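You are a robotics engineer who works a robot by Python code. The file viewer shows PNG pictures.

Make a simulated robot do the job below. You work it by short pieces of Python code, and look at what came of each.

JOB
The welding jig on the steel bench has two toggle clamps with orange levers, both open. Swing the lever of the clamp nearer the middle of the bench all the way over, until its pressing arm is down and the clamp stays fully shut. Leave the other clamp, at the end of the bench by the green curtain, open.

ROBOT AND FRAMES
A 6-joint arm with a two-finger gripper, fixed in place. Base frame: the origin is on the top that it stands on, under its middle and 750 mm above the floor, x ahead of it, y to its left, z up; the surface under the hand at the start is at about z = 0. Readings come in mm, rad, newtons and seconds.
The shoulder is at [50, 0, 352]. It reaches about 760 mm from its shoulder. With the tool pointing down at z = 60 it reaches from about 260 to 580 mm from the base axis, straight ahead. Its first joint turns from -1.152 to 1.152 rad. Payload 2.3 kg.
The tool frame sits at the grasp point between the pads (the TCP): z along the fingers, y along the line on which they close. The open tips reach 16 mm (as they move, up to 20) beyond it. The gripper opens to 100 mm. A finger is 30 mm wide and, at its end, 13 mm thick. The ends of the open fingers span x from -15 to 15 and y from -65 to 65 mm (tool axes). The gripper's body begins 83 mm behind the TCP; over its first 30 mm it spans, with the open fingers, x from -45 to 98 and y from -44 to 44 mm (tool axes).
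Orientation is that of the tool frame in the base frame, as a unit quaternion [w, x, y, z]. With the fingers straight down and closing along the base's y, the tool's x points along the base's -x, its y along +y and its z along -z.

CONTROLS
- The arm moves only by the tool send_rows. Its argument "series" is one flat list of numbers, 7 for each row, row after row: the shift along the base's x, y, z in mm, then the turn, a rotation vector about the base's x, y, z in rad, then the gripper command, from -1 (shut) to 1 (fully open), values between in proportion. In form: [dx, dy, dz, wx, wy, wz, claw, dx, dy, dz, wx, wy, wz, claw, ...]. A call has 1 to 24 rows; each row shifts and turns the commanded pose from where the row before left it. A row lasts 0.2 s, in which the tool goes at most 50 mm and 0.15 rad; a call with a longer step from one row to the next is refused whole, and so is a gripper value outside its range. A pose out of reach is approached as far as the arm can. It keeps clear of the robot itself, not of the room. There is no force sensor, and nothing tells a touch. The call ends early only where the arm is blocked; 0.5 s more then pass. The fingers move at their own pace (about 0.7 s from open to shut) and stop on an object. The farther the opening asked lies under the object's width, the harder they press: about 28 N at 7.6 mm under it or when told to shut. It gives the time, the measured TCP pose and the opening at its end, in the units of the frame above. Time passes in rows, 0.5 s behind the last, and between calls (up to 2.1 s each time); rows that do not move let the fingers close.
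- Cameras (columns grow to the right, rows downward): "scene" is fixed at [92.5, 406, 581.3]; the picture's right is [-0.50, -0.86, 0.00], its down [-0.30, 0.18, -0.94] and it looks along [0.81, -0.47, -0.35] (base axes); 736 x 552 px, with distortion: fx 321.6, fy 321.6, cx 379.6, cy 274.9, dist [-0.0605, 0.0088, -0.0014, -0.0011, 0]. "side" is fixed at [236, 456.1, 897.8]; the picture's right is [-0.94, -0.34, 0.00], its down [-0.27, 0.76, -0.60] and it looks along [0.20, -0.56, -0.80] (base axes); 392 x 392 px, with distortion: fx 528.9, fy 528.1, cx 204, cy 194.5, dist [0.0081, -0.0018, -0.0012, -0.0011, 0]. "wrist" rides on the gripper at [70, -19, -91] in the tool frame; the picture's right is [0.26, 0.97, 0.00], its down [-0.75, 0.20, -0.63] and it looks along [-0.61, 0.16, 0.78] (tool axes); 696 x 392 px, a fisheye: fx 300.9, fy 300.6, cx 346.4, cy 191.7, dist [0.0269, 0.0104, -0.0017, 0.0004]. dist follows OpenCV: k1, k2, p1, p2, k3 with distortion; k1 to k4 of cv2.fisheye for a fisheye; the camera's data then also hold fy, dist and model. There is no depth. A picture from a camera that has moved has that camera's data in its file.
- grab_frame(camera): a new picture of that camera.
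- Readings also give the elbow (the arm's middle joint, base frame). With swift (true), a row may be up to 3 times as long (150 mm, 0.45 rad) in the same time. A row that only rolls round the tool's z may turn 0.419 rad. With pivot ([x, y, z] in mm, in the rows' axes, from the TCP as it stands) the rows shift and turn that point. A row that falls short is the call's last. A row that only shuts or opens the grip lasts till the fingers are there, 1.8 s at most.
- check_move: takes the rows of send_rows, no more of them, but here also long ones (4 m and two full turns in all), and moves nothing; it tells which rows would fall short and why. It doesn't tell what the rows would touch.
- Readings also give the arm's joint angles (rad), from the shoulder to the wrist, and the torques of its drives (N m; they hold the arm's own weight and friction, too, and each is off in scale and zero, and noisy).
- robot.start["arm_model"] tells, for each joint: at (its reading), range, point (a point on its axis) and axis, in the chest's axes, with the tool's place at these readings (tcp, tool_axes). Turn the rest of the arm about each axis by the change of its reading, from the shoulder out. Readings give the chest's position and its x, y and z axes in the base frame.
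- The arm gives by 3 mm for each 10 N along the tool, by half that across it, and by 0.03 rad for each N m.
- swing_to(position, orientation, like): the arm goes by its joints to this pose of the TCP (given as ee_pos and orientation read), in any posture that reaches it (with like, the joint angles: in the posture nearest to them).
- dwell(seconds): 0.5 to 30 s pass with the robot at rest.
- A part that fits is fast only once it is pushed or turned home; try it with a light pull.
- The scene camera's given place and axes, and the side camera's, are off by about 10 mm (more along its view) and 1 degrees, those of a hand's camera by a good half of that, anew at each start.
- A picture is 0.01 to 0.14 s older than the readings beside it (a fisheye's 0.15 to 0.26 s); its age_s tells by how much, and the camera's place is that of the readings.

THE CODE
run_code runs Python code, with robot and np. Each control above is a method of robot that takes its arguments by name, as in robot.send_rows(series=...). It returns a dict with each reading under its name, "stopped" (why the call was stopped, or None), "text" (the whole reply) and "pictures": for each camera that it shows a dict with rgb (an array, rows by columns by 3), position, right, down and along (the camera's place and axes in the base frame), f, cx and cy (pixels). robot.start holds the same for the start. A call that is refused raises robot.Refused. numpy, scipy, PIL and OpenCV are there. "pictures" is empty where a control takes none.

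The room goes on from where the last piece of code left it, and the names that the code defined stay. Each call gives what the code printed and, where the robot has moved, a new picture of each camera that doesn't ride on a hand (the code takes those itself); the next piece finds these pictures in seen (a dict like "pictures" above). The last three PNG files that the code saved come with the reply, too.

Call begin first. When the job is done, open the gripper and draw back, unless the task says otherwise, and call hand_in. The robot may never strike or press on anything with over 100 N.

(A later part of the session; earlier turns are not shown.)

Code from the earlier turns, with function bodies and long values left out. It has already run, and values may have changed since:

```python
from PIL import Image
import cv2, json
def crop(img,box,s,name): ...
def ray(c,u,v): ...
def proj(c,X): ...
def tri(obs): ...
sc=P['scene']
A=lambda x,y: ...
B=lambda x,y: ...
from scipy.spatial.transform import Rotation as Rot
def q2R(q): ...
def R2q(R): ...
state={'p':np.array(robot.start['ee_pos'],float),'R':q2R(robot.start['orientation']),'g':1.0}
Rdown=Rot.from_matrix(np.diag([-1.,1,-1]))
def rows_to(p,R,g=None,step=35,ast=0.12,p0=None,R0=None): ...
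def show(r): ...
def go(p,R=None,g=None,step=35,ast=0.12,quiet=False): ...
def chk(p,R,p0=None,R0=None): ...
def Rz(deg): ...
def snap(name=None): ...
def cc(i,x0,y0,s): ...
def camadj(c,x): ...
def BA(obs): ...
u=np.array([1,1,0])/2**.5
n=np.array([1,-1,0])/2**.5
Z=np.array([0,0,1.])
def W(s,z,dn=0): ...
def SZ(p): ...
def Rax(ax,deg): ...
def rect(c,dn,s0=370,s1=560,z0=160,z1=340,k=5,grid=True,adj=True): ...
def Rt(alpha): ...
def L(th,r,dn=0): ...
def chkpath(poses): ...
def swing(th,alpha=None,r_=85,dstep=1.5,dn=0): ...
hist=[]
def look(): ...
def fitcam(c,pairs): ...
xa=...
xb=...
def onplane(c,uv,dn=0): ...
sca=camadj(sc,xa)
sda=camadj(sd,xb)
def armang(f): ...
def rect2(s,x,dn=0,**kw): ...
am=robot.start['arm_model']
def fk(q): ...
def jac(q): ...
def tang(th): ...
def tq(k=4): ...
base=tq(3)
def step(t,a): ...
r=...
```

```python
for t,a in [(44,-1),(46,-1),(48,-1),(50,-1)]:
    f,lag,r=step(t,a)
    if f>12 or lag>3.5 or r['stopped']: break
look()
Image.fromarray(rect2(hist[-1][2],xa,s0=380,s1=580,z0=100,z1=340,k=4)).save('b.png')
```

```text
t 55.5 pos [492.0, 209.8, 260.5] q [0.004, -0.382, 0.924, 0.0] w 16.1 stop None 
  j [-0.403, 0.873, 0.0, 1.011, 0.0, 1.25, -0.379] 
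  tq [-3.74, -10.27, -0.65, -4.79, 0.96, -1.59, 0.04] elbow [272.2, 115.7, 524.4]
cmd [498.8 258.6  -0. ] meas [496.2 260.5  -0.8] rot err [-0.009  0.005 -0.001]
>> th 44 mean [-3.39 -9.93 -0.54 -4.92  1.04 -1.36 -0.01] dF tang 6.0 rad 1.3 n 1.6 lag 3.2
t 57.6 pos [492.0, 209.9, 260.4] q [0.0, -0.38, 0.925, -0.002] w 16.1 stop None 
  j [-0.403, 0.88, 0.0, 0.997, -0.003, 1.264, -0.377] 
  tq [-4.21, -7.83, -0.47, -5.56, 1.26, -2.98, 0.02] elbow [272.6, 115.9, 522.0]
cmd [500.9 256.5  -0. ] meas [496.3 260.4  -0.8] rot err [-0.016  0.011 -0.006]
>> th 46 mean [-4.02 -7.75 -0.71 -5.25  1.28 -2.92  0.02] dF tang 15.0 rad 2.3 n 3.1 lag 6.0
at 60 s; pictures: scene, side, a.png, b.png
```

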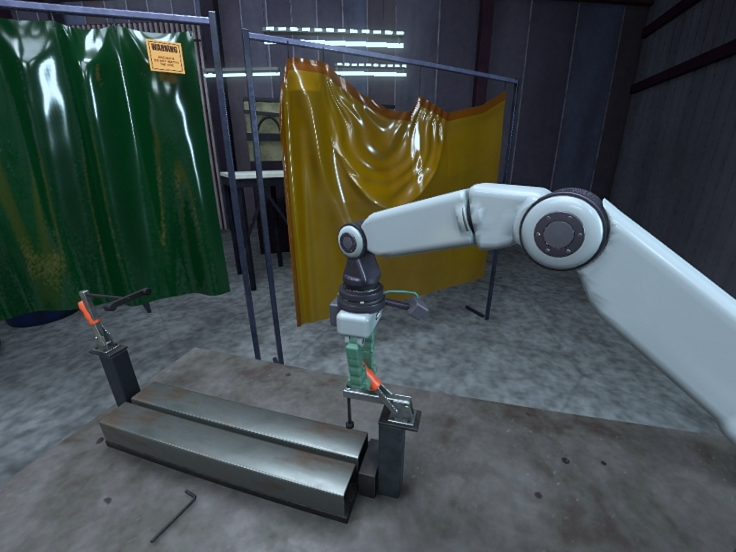

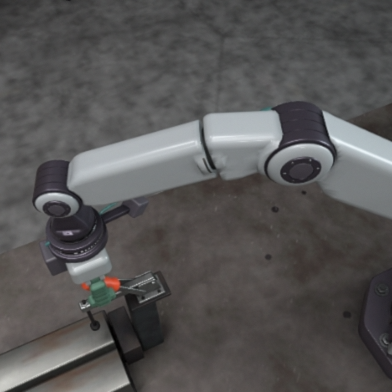

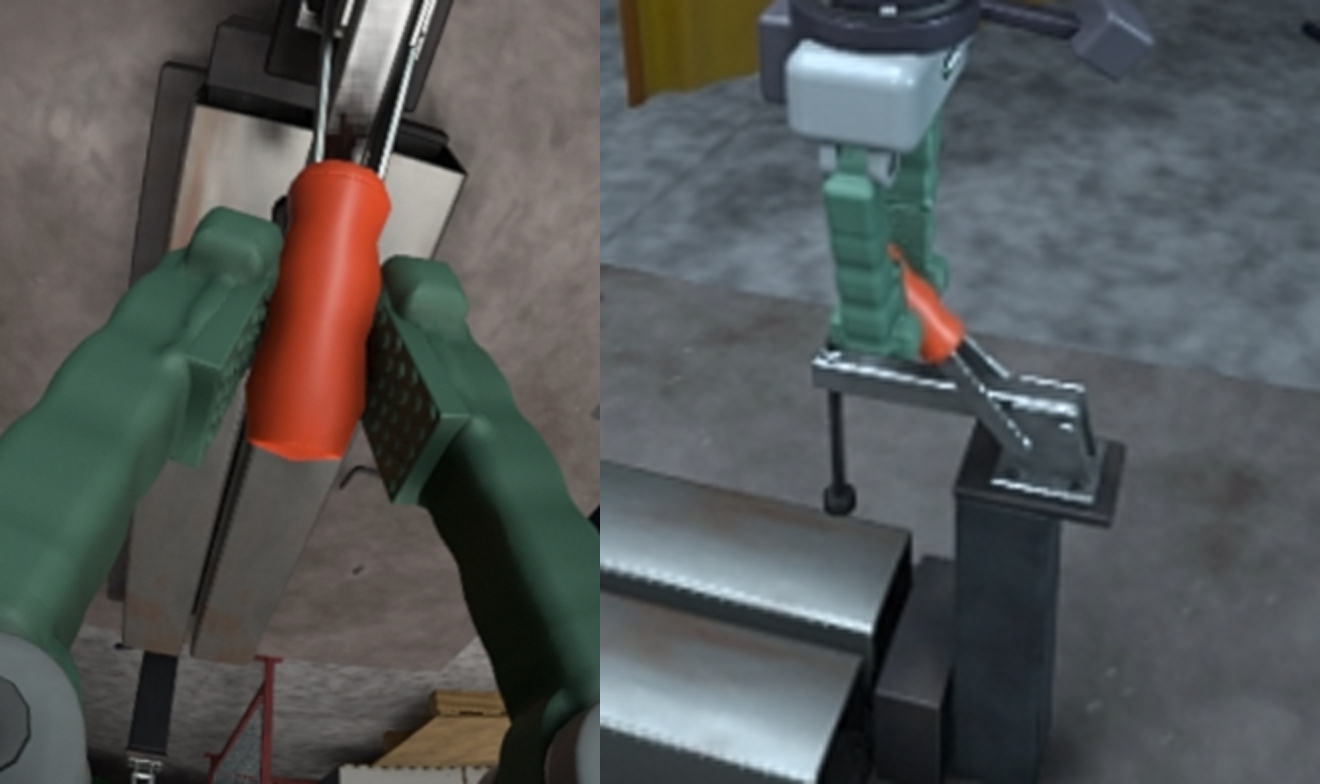

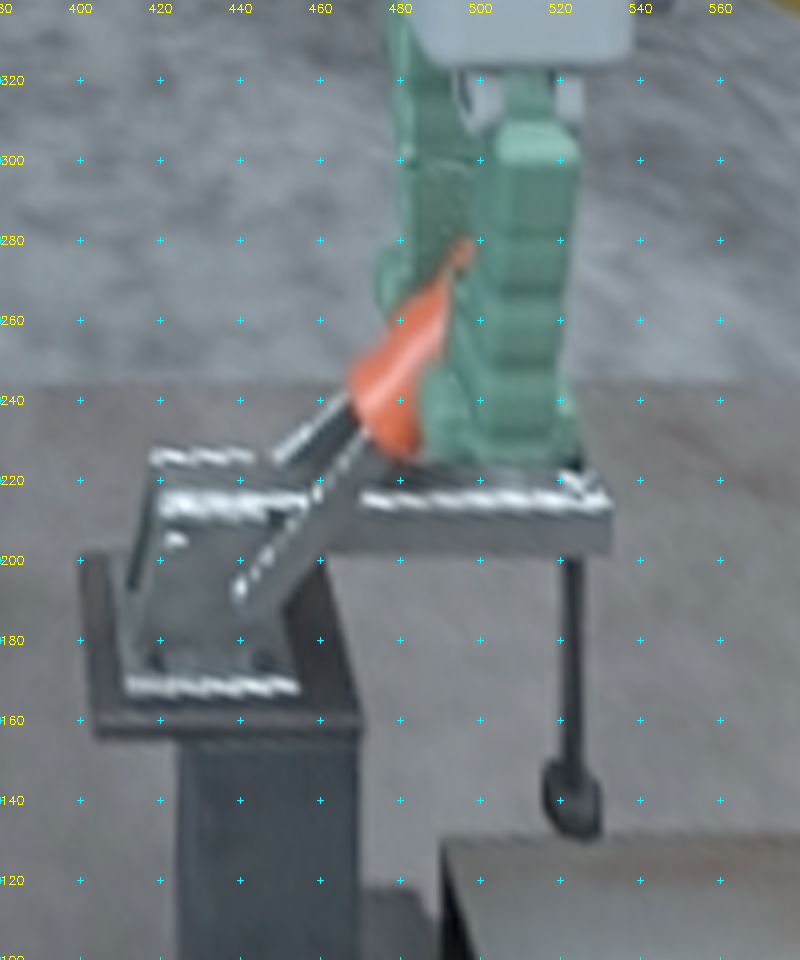

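```python
for t,a in [(47.5,-1),(49,-1)]:
    f,lag,r=step(t,a)
    if f>32 or r['stopped']: break
look()
```

```text
t 60.2 pos [492.1, 209.9, 260.4] q [-0.001, -0.38, 0.925, -0.003] w 16.1 stop None 
  j [-0.403, 0.883, 0.0, 0.99, -0.003, 1.271, -0.375] 
  tq [-3.73, -5.35, -0.49, -5.72, 1.12, -4.24, 0.03] elbow [272.9, 114.9, 520.3]
cmd [502.5 254.9   0. ] meas [496.4 260.4  -0.8] rot err [-0.019  0.012 -0.006]
>> th 47.5 mean [-3.79 -6.23 -0.64 -5.72  1.19 -4.17 -0.01] dF tang 21.5 rad 3.7 n 5.7 lag 8.1
t 62.2 pos [492.1, 210.0, 260.3] q [-0.002, -0.38, 0.925, -0.001] w 16.1 stop None 
  j [-0.405, 0.887, 0.0, 0.983, -0.005, 1.278, -0.374] 
  tq [-4.24, -5.27, -0.65, -6.06, 1.47, -4.87, -0.02] elbow [274.1, 116.5, 521.0]
cmd [504.  253.3  -0. ] meas [496.5 260.3  -0.8] rot err [-0.016  0.015 -0.006]
>> th 49 mean [-4.3  -5.38 -0.64 -6.    1.47 -4.92 -0.03] dF tang 25.5 rad 5.3 n 6.0 lag 10.2
at 64 s; pictures: scene, side, a.png
```

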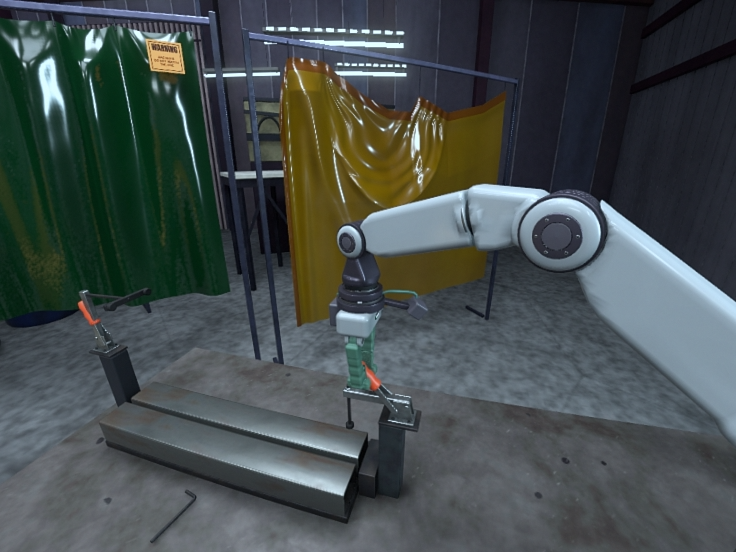

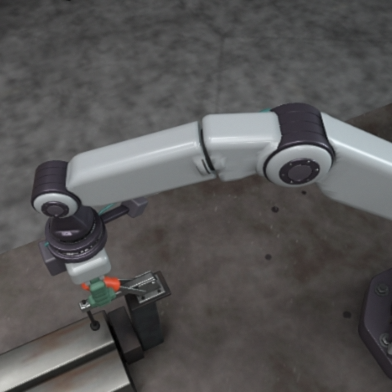

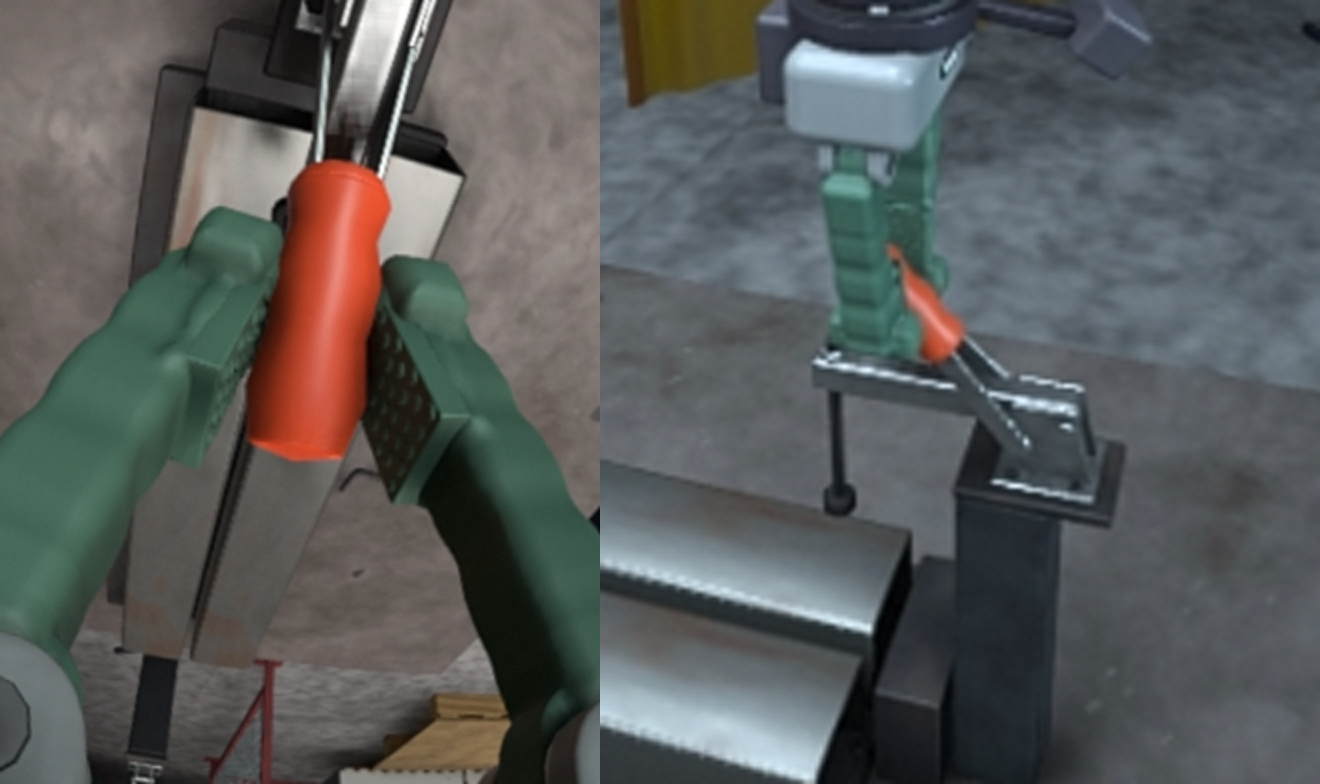

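```python
r=swing(42.5,-1,dstep=1.5)
r=go(state['p'],g=-0.3)
r=go(state['p'],g=0.2)
r=go(state['p']+np.array([0,0,70])-25*u,Rt(-8),step=15)
r=go(W(420,390,0),Rt(-5),g=1.0)
robot.dwell(seconds=3)
look()
Image.fromarray(rect2(hist[-1][2],xa,s0=380,s1=580,z0=100,z1=340,k=4)).save('b.png')
```

```text
t 65.5 pos [492.0, 209.8, 260.5] q [0.004, -0.38, 0.925, 0.0] w 16.1 stop None 
  j [-0.403, 0.871, 0.0, 1.012, 0.0, 1.248, -0.377] 
  tq [-1.94, -12.5, -0.63, -4.32, 0.66, -0.14, -0.09] elbow [272.4, 115.5, 521.7]
cmd [497.2 260.2  -0. ] meas [496.2 260.5  -0.8] rot err [-0.009  0.005 -0.006]
t 66.1 pos [491.5, 211.0, 262.4] q [0.005, -0.384, 0.923, -0.001] w 34.7 stop None 
  j [-0.405, 0.871, 0.0, 1.011, 0.0, 1.251, -0.382] 
  tq [-0.37, -10.98, -0.62, -3.48, 0.03, -0.11, -0.1] elbow [269.2, 114.9, 522.2]
t 66.7 pos [491.5, 210.9, 262.5] q [0.006, -0.384, 0.923, 0.004] w 59.8 stop None 
  j [-0.401, 0.869, 0.0, 1.012, 0.009, 1.248, -0.389] 
  tq [-0.73, -10.16, -0.6, -4.08, -0.1, 0.1, 0.0] elbow [270.1, 115.5, 523.5]
t 68.1 pos [475.9, 195.0, 330.1] q [0.061, -0.38, 0.922, 0.027] w 59.8 stop None 
  j [-0.363, 0.63, 0.0, 1.194, 0.061, 1.197, -0.438] 
  tq [-0.81, -8.86, -0.57, -4.17, -0.01, -0.04, -0.03] elbow [231.9, 87.3, 574.6]
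t 69.2 pos [439.8, 156.1, 391.3] q [0.038, -0.381, 0.924, 0.016] w 99.7 stop None 
  j [-0.321, 0.461, 0.0, 1.23, 0.038, 1.374, -0.468] 
  tq [-0.81, -8.37, -0.67, -4.12, -0.1, 0.03, 0.0] elbow [191.7, 65.0, 605.4]
at 73 s; pictures: scene, side, a.png, b.png
```

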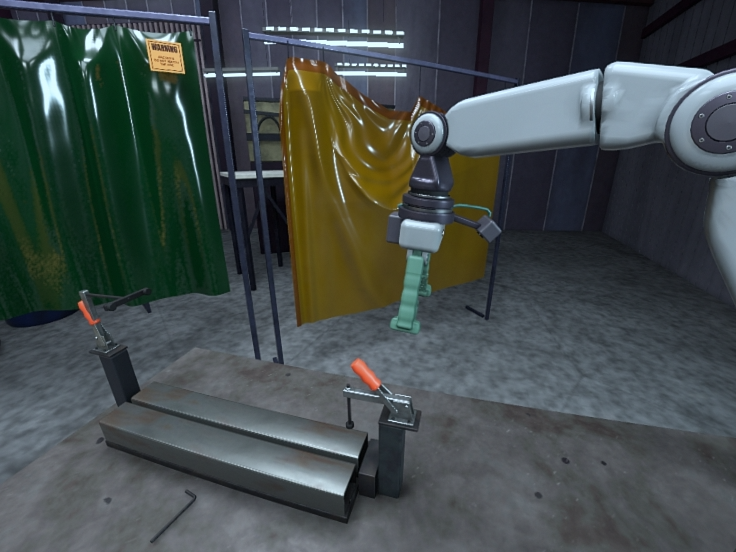

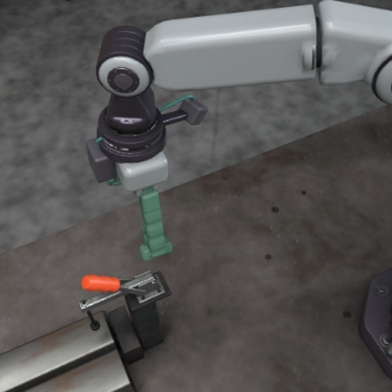

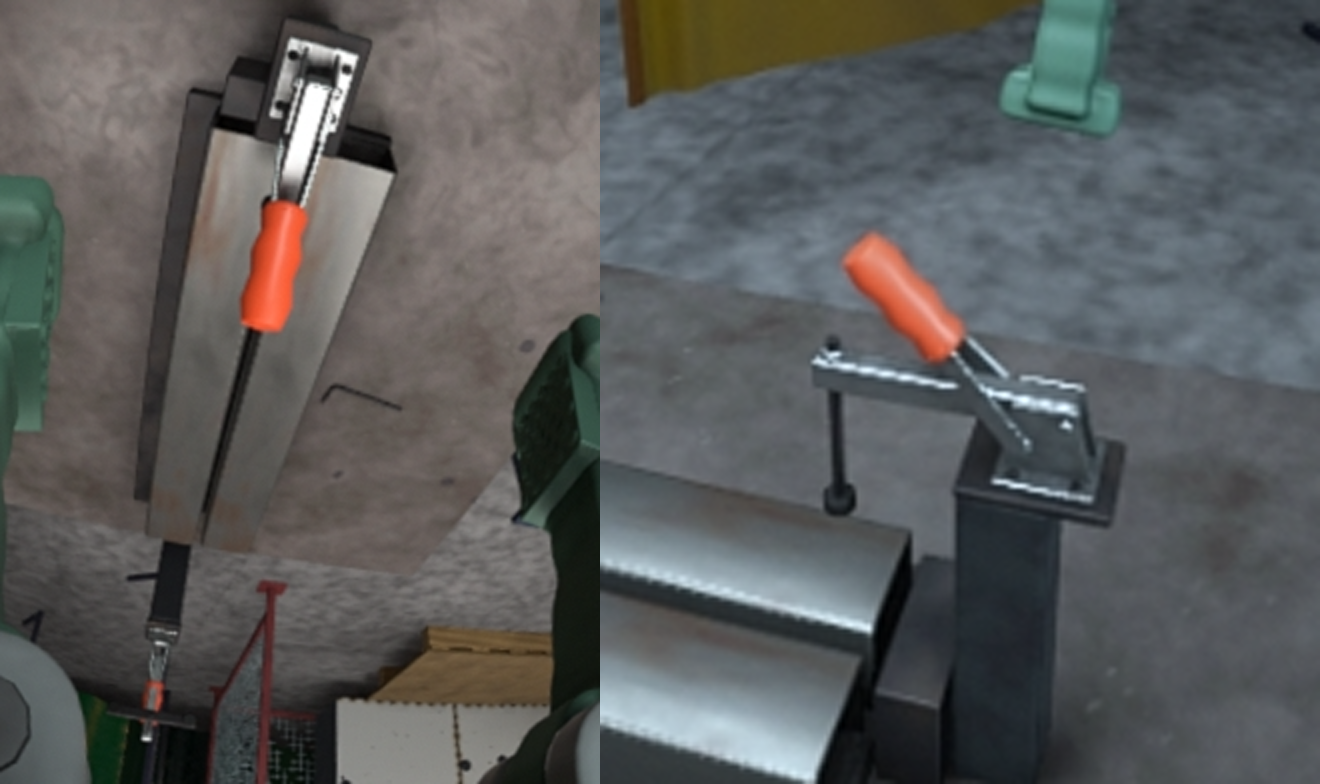

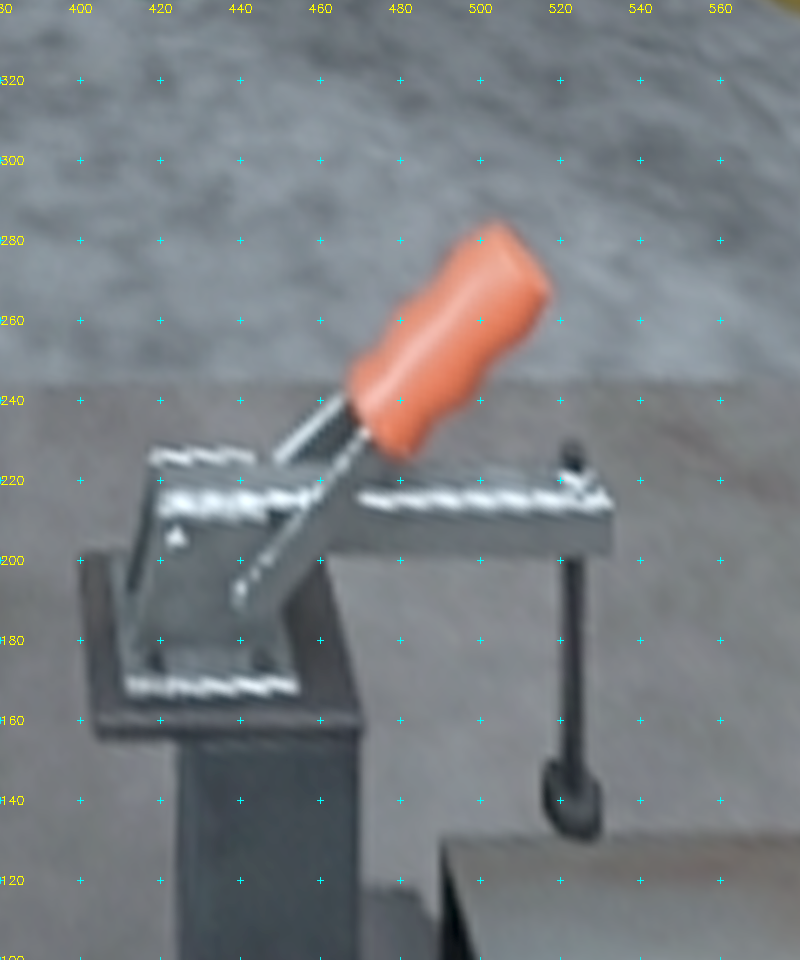

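```python
r=go([410,20,425],Rz(20)*Rdown)
robot.dwell(seconds=10)
sF=robot.grab_frame(camera='scene')['pictures']['scene']; dF=robot.grab_frame(camera='side')['pictures']['side']
def edge(s,x):
    c=camadj(s,x); out=[]
    for rr in (56,59,62):
        ths=np.arange(20,62,0.1); uv=proj(c,np.array([L(t,rr) for t in ths])).astype(np.float32)
        im=s['rgb'].astype(np.float32); o=im[...,0]-im[...,2]
        v=cv2.remap(o,uv[None,:,0],uv[None,:,1],cv2.INTER_LINEAR)[0]
        m=v>0.5*v.max(); out.append((round(ths[m].min(),1),round(ths[m].max(),1)))
    return [(float(a),float(b)) for a,b in out]
for nm,h in [('42',hist[-4]),('46',hist[-3]),('49',hist[-2]),('free',hist[-1]),('final',(0,0,sF,dF))]:
    print(nm,edge(h[2],xa),edge(h[3],xb))
crop(np.hstack([hist[-2][2]['rgb'][345:440,335:425],sF['rgb'][345:440,335:425]]),(0,0,180,95),7,'a.png')
crop(np.hstack([sc['rgb'][270:550,60:380],sF['rgb'][270:550,60:380]]),(0,0,640,280),2,'b.png')
print('tube top corner',tri([(sca,)+A(188,613)[1:],(sda,)+B(203,603)[1:]]))
```

```text
t 74.1 pos [411.0, 21.6, 422.8] q [-0.001, -0.173, 0.985, 0.001] w 99.7 stop None 
  j [-0.051, 0.316, 0.0, 1.319, 0.002, 1.51, -0.297] 
  tq [-0.63, -6.63, -0.66, -3.86, -0.16, 0.11, -0.07] elbow [164.2, 6.4, 628.4]
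42 [(30.1, 51.0), (29.8, 47.2), (30.8, 44.1)] [(30.4, 47.9), (29.6, 47.4), (29.0, 46.1)]
46 [(30.4, 51.4), (30.0, 47.6), (30.9, 44.5)] [(30.8, 48.3), (29.9, 47.8), (29.2, 46.8)]
49 [(30.3, 51.5), (29.9, 47.6), (30.9, 44.6)] [(30.8, 48.3), (29.9, 48.0), (29.2, 47.1)]
free [(30.7, 54.0), (30.3, 52.8), (31.3, 52.3)] [(30.7, 58.1), (29.7, 58.2), (29.2, 58.0)]
final [(30.6, 53.9), (30.3, 52.7), (31.3, 52.2)] [(30.8, 58.0), (29.8, 58.1), (29.3, 57.9)]
tube top corner (array([530.4, 181.8,  79.9]), [np.float64(0.9), np.float64(0.9)])
at 84 s; pictures: scene, side, a.png, b.png
```

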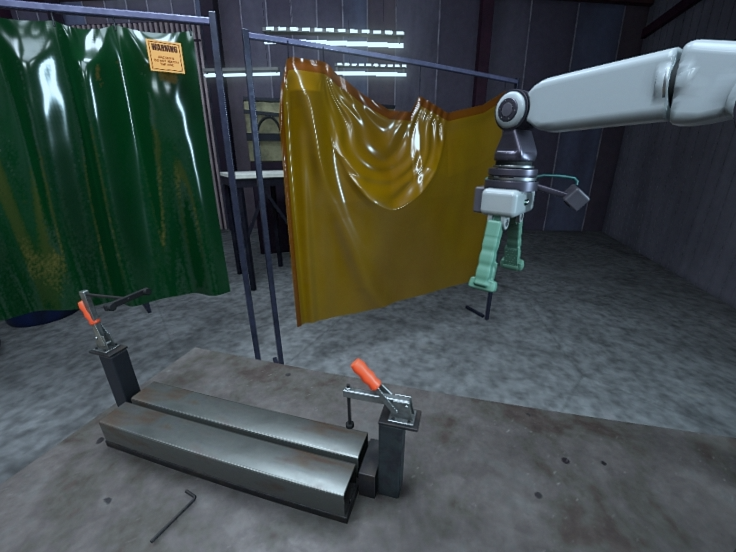

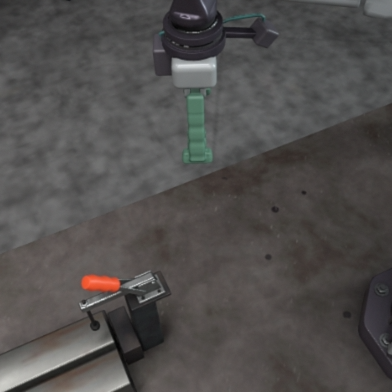

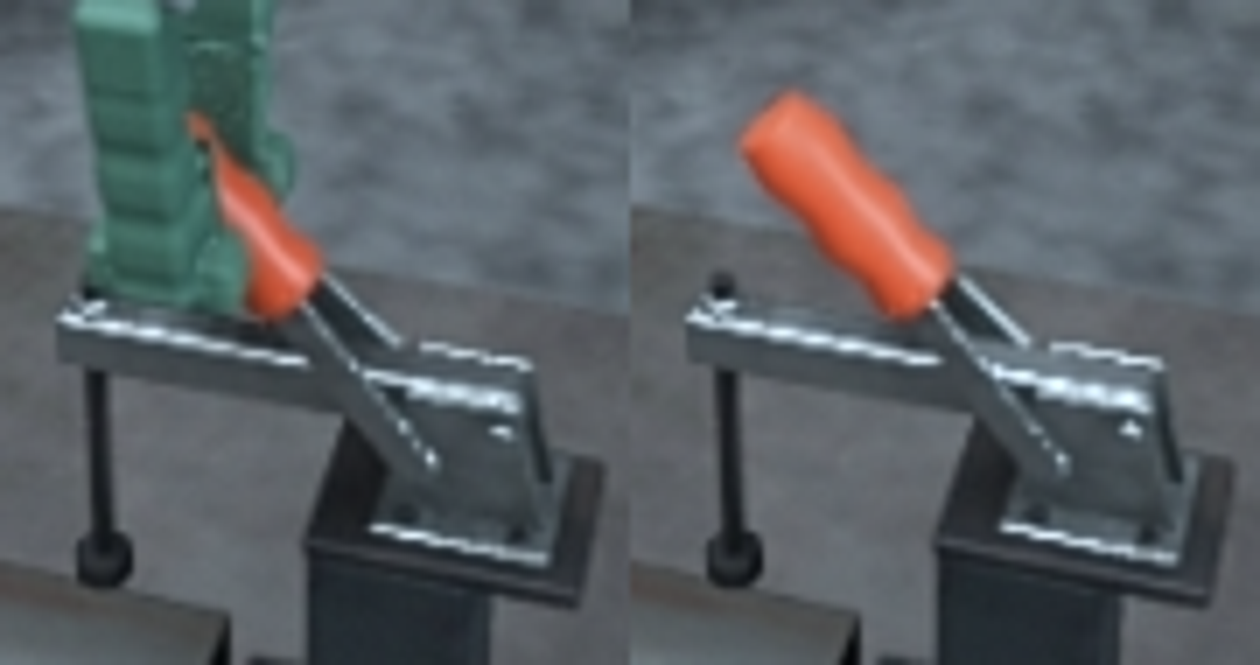

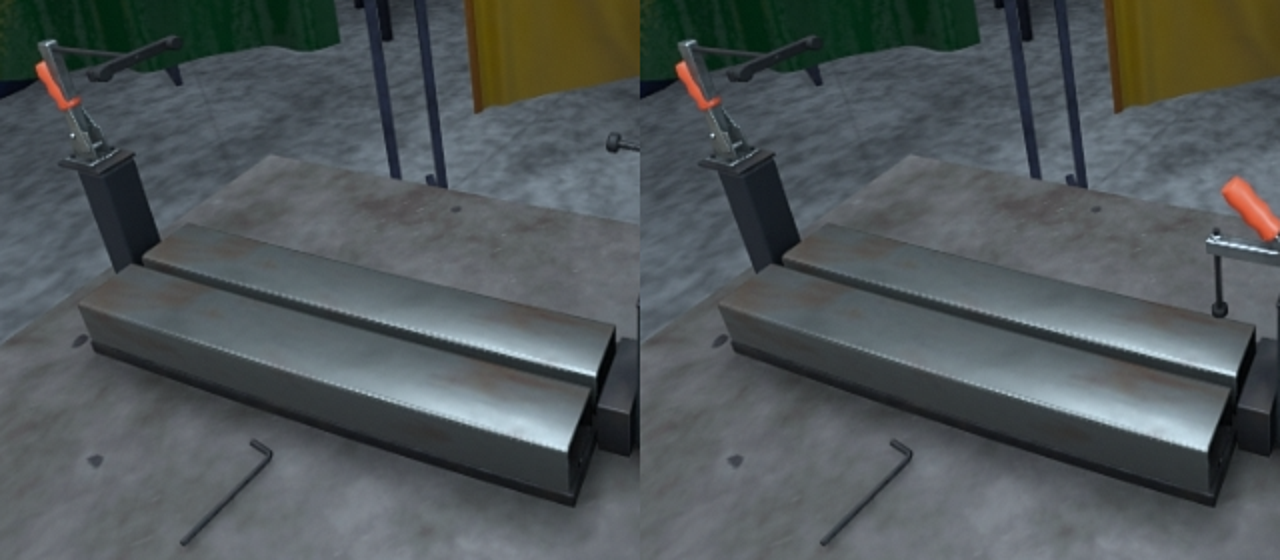

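Request:
hand_in()

```text
Handed in.
```

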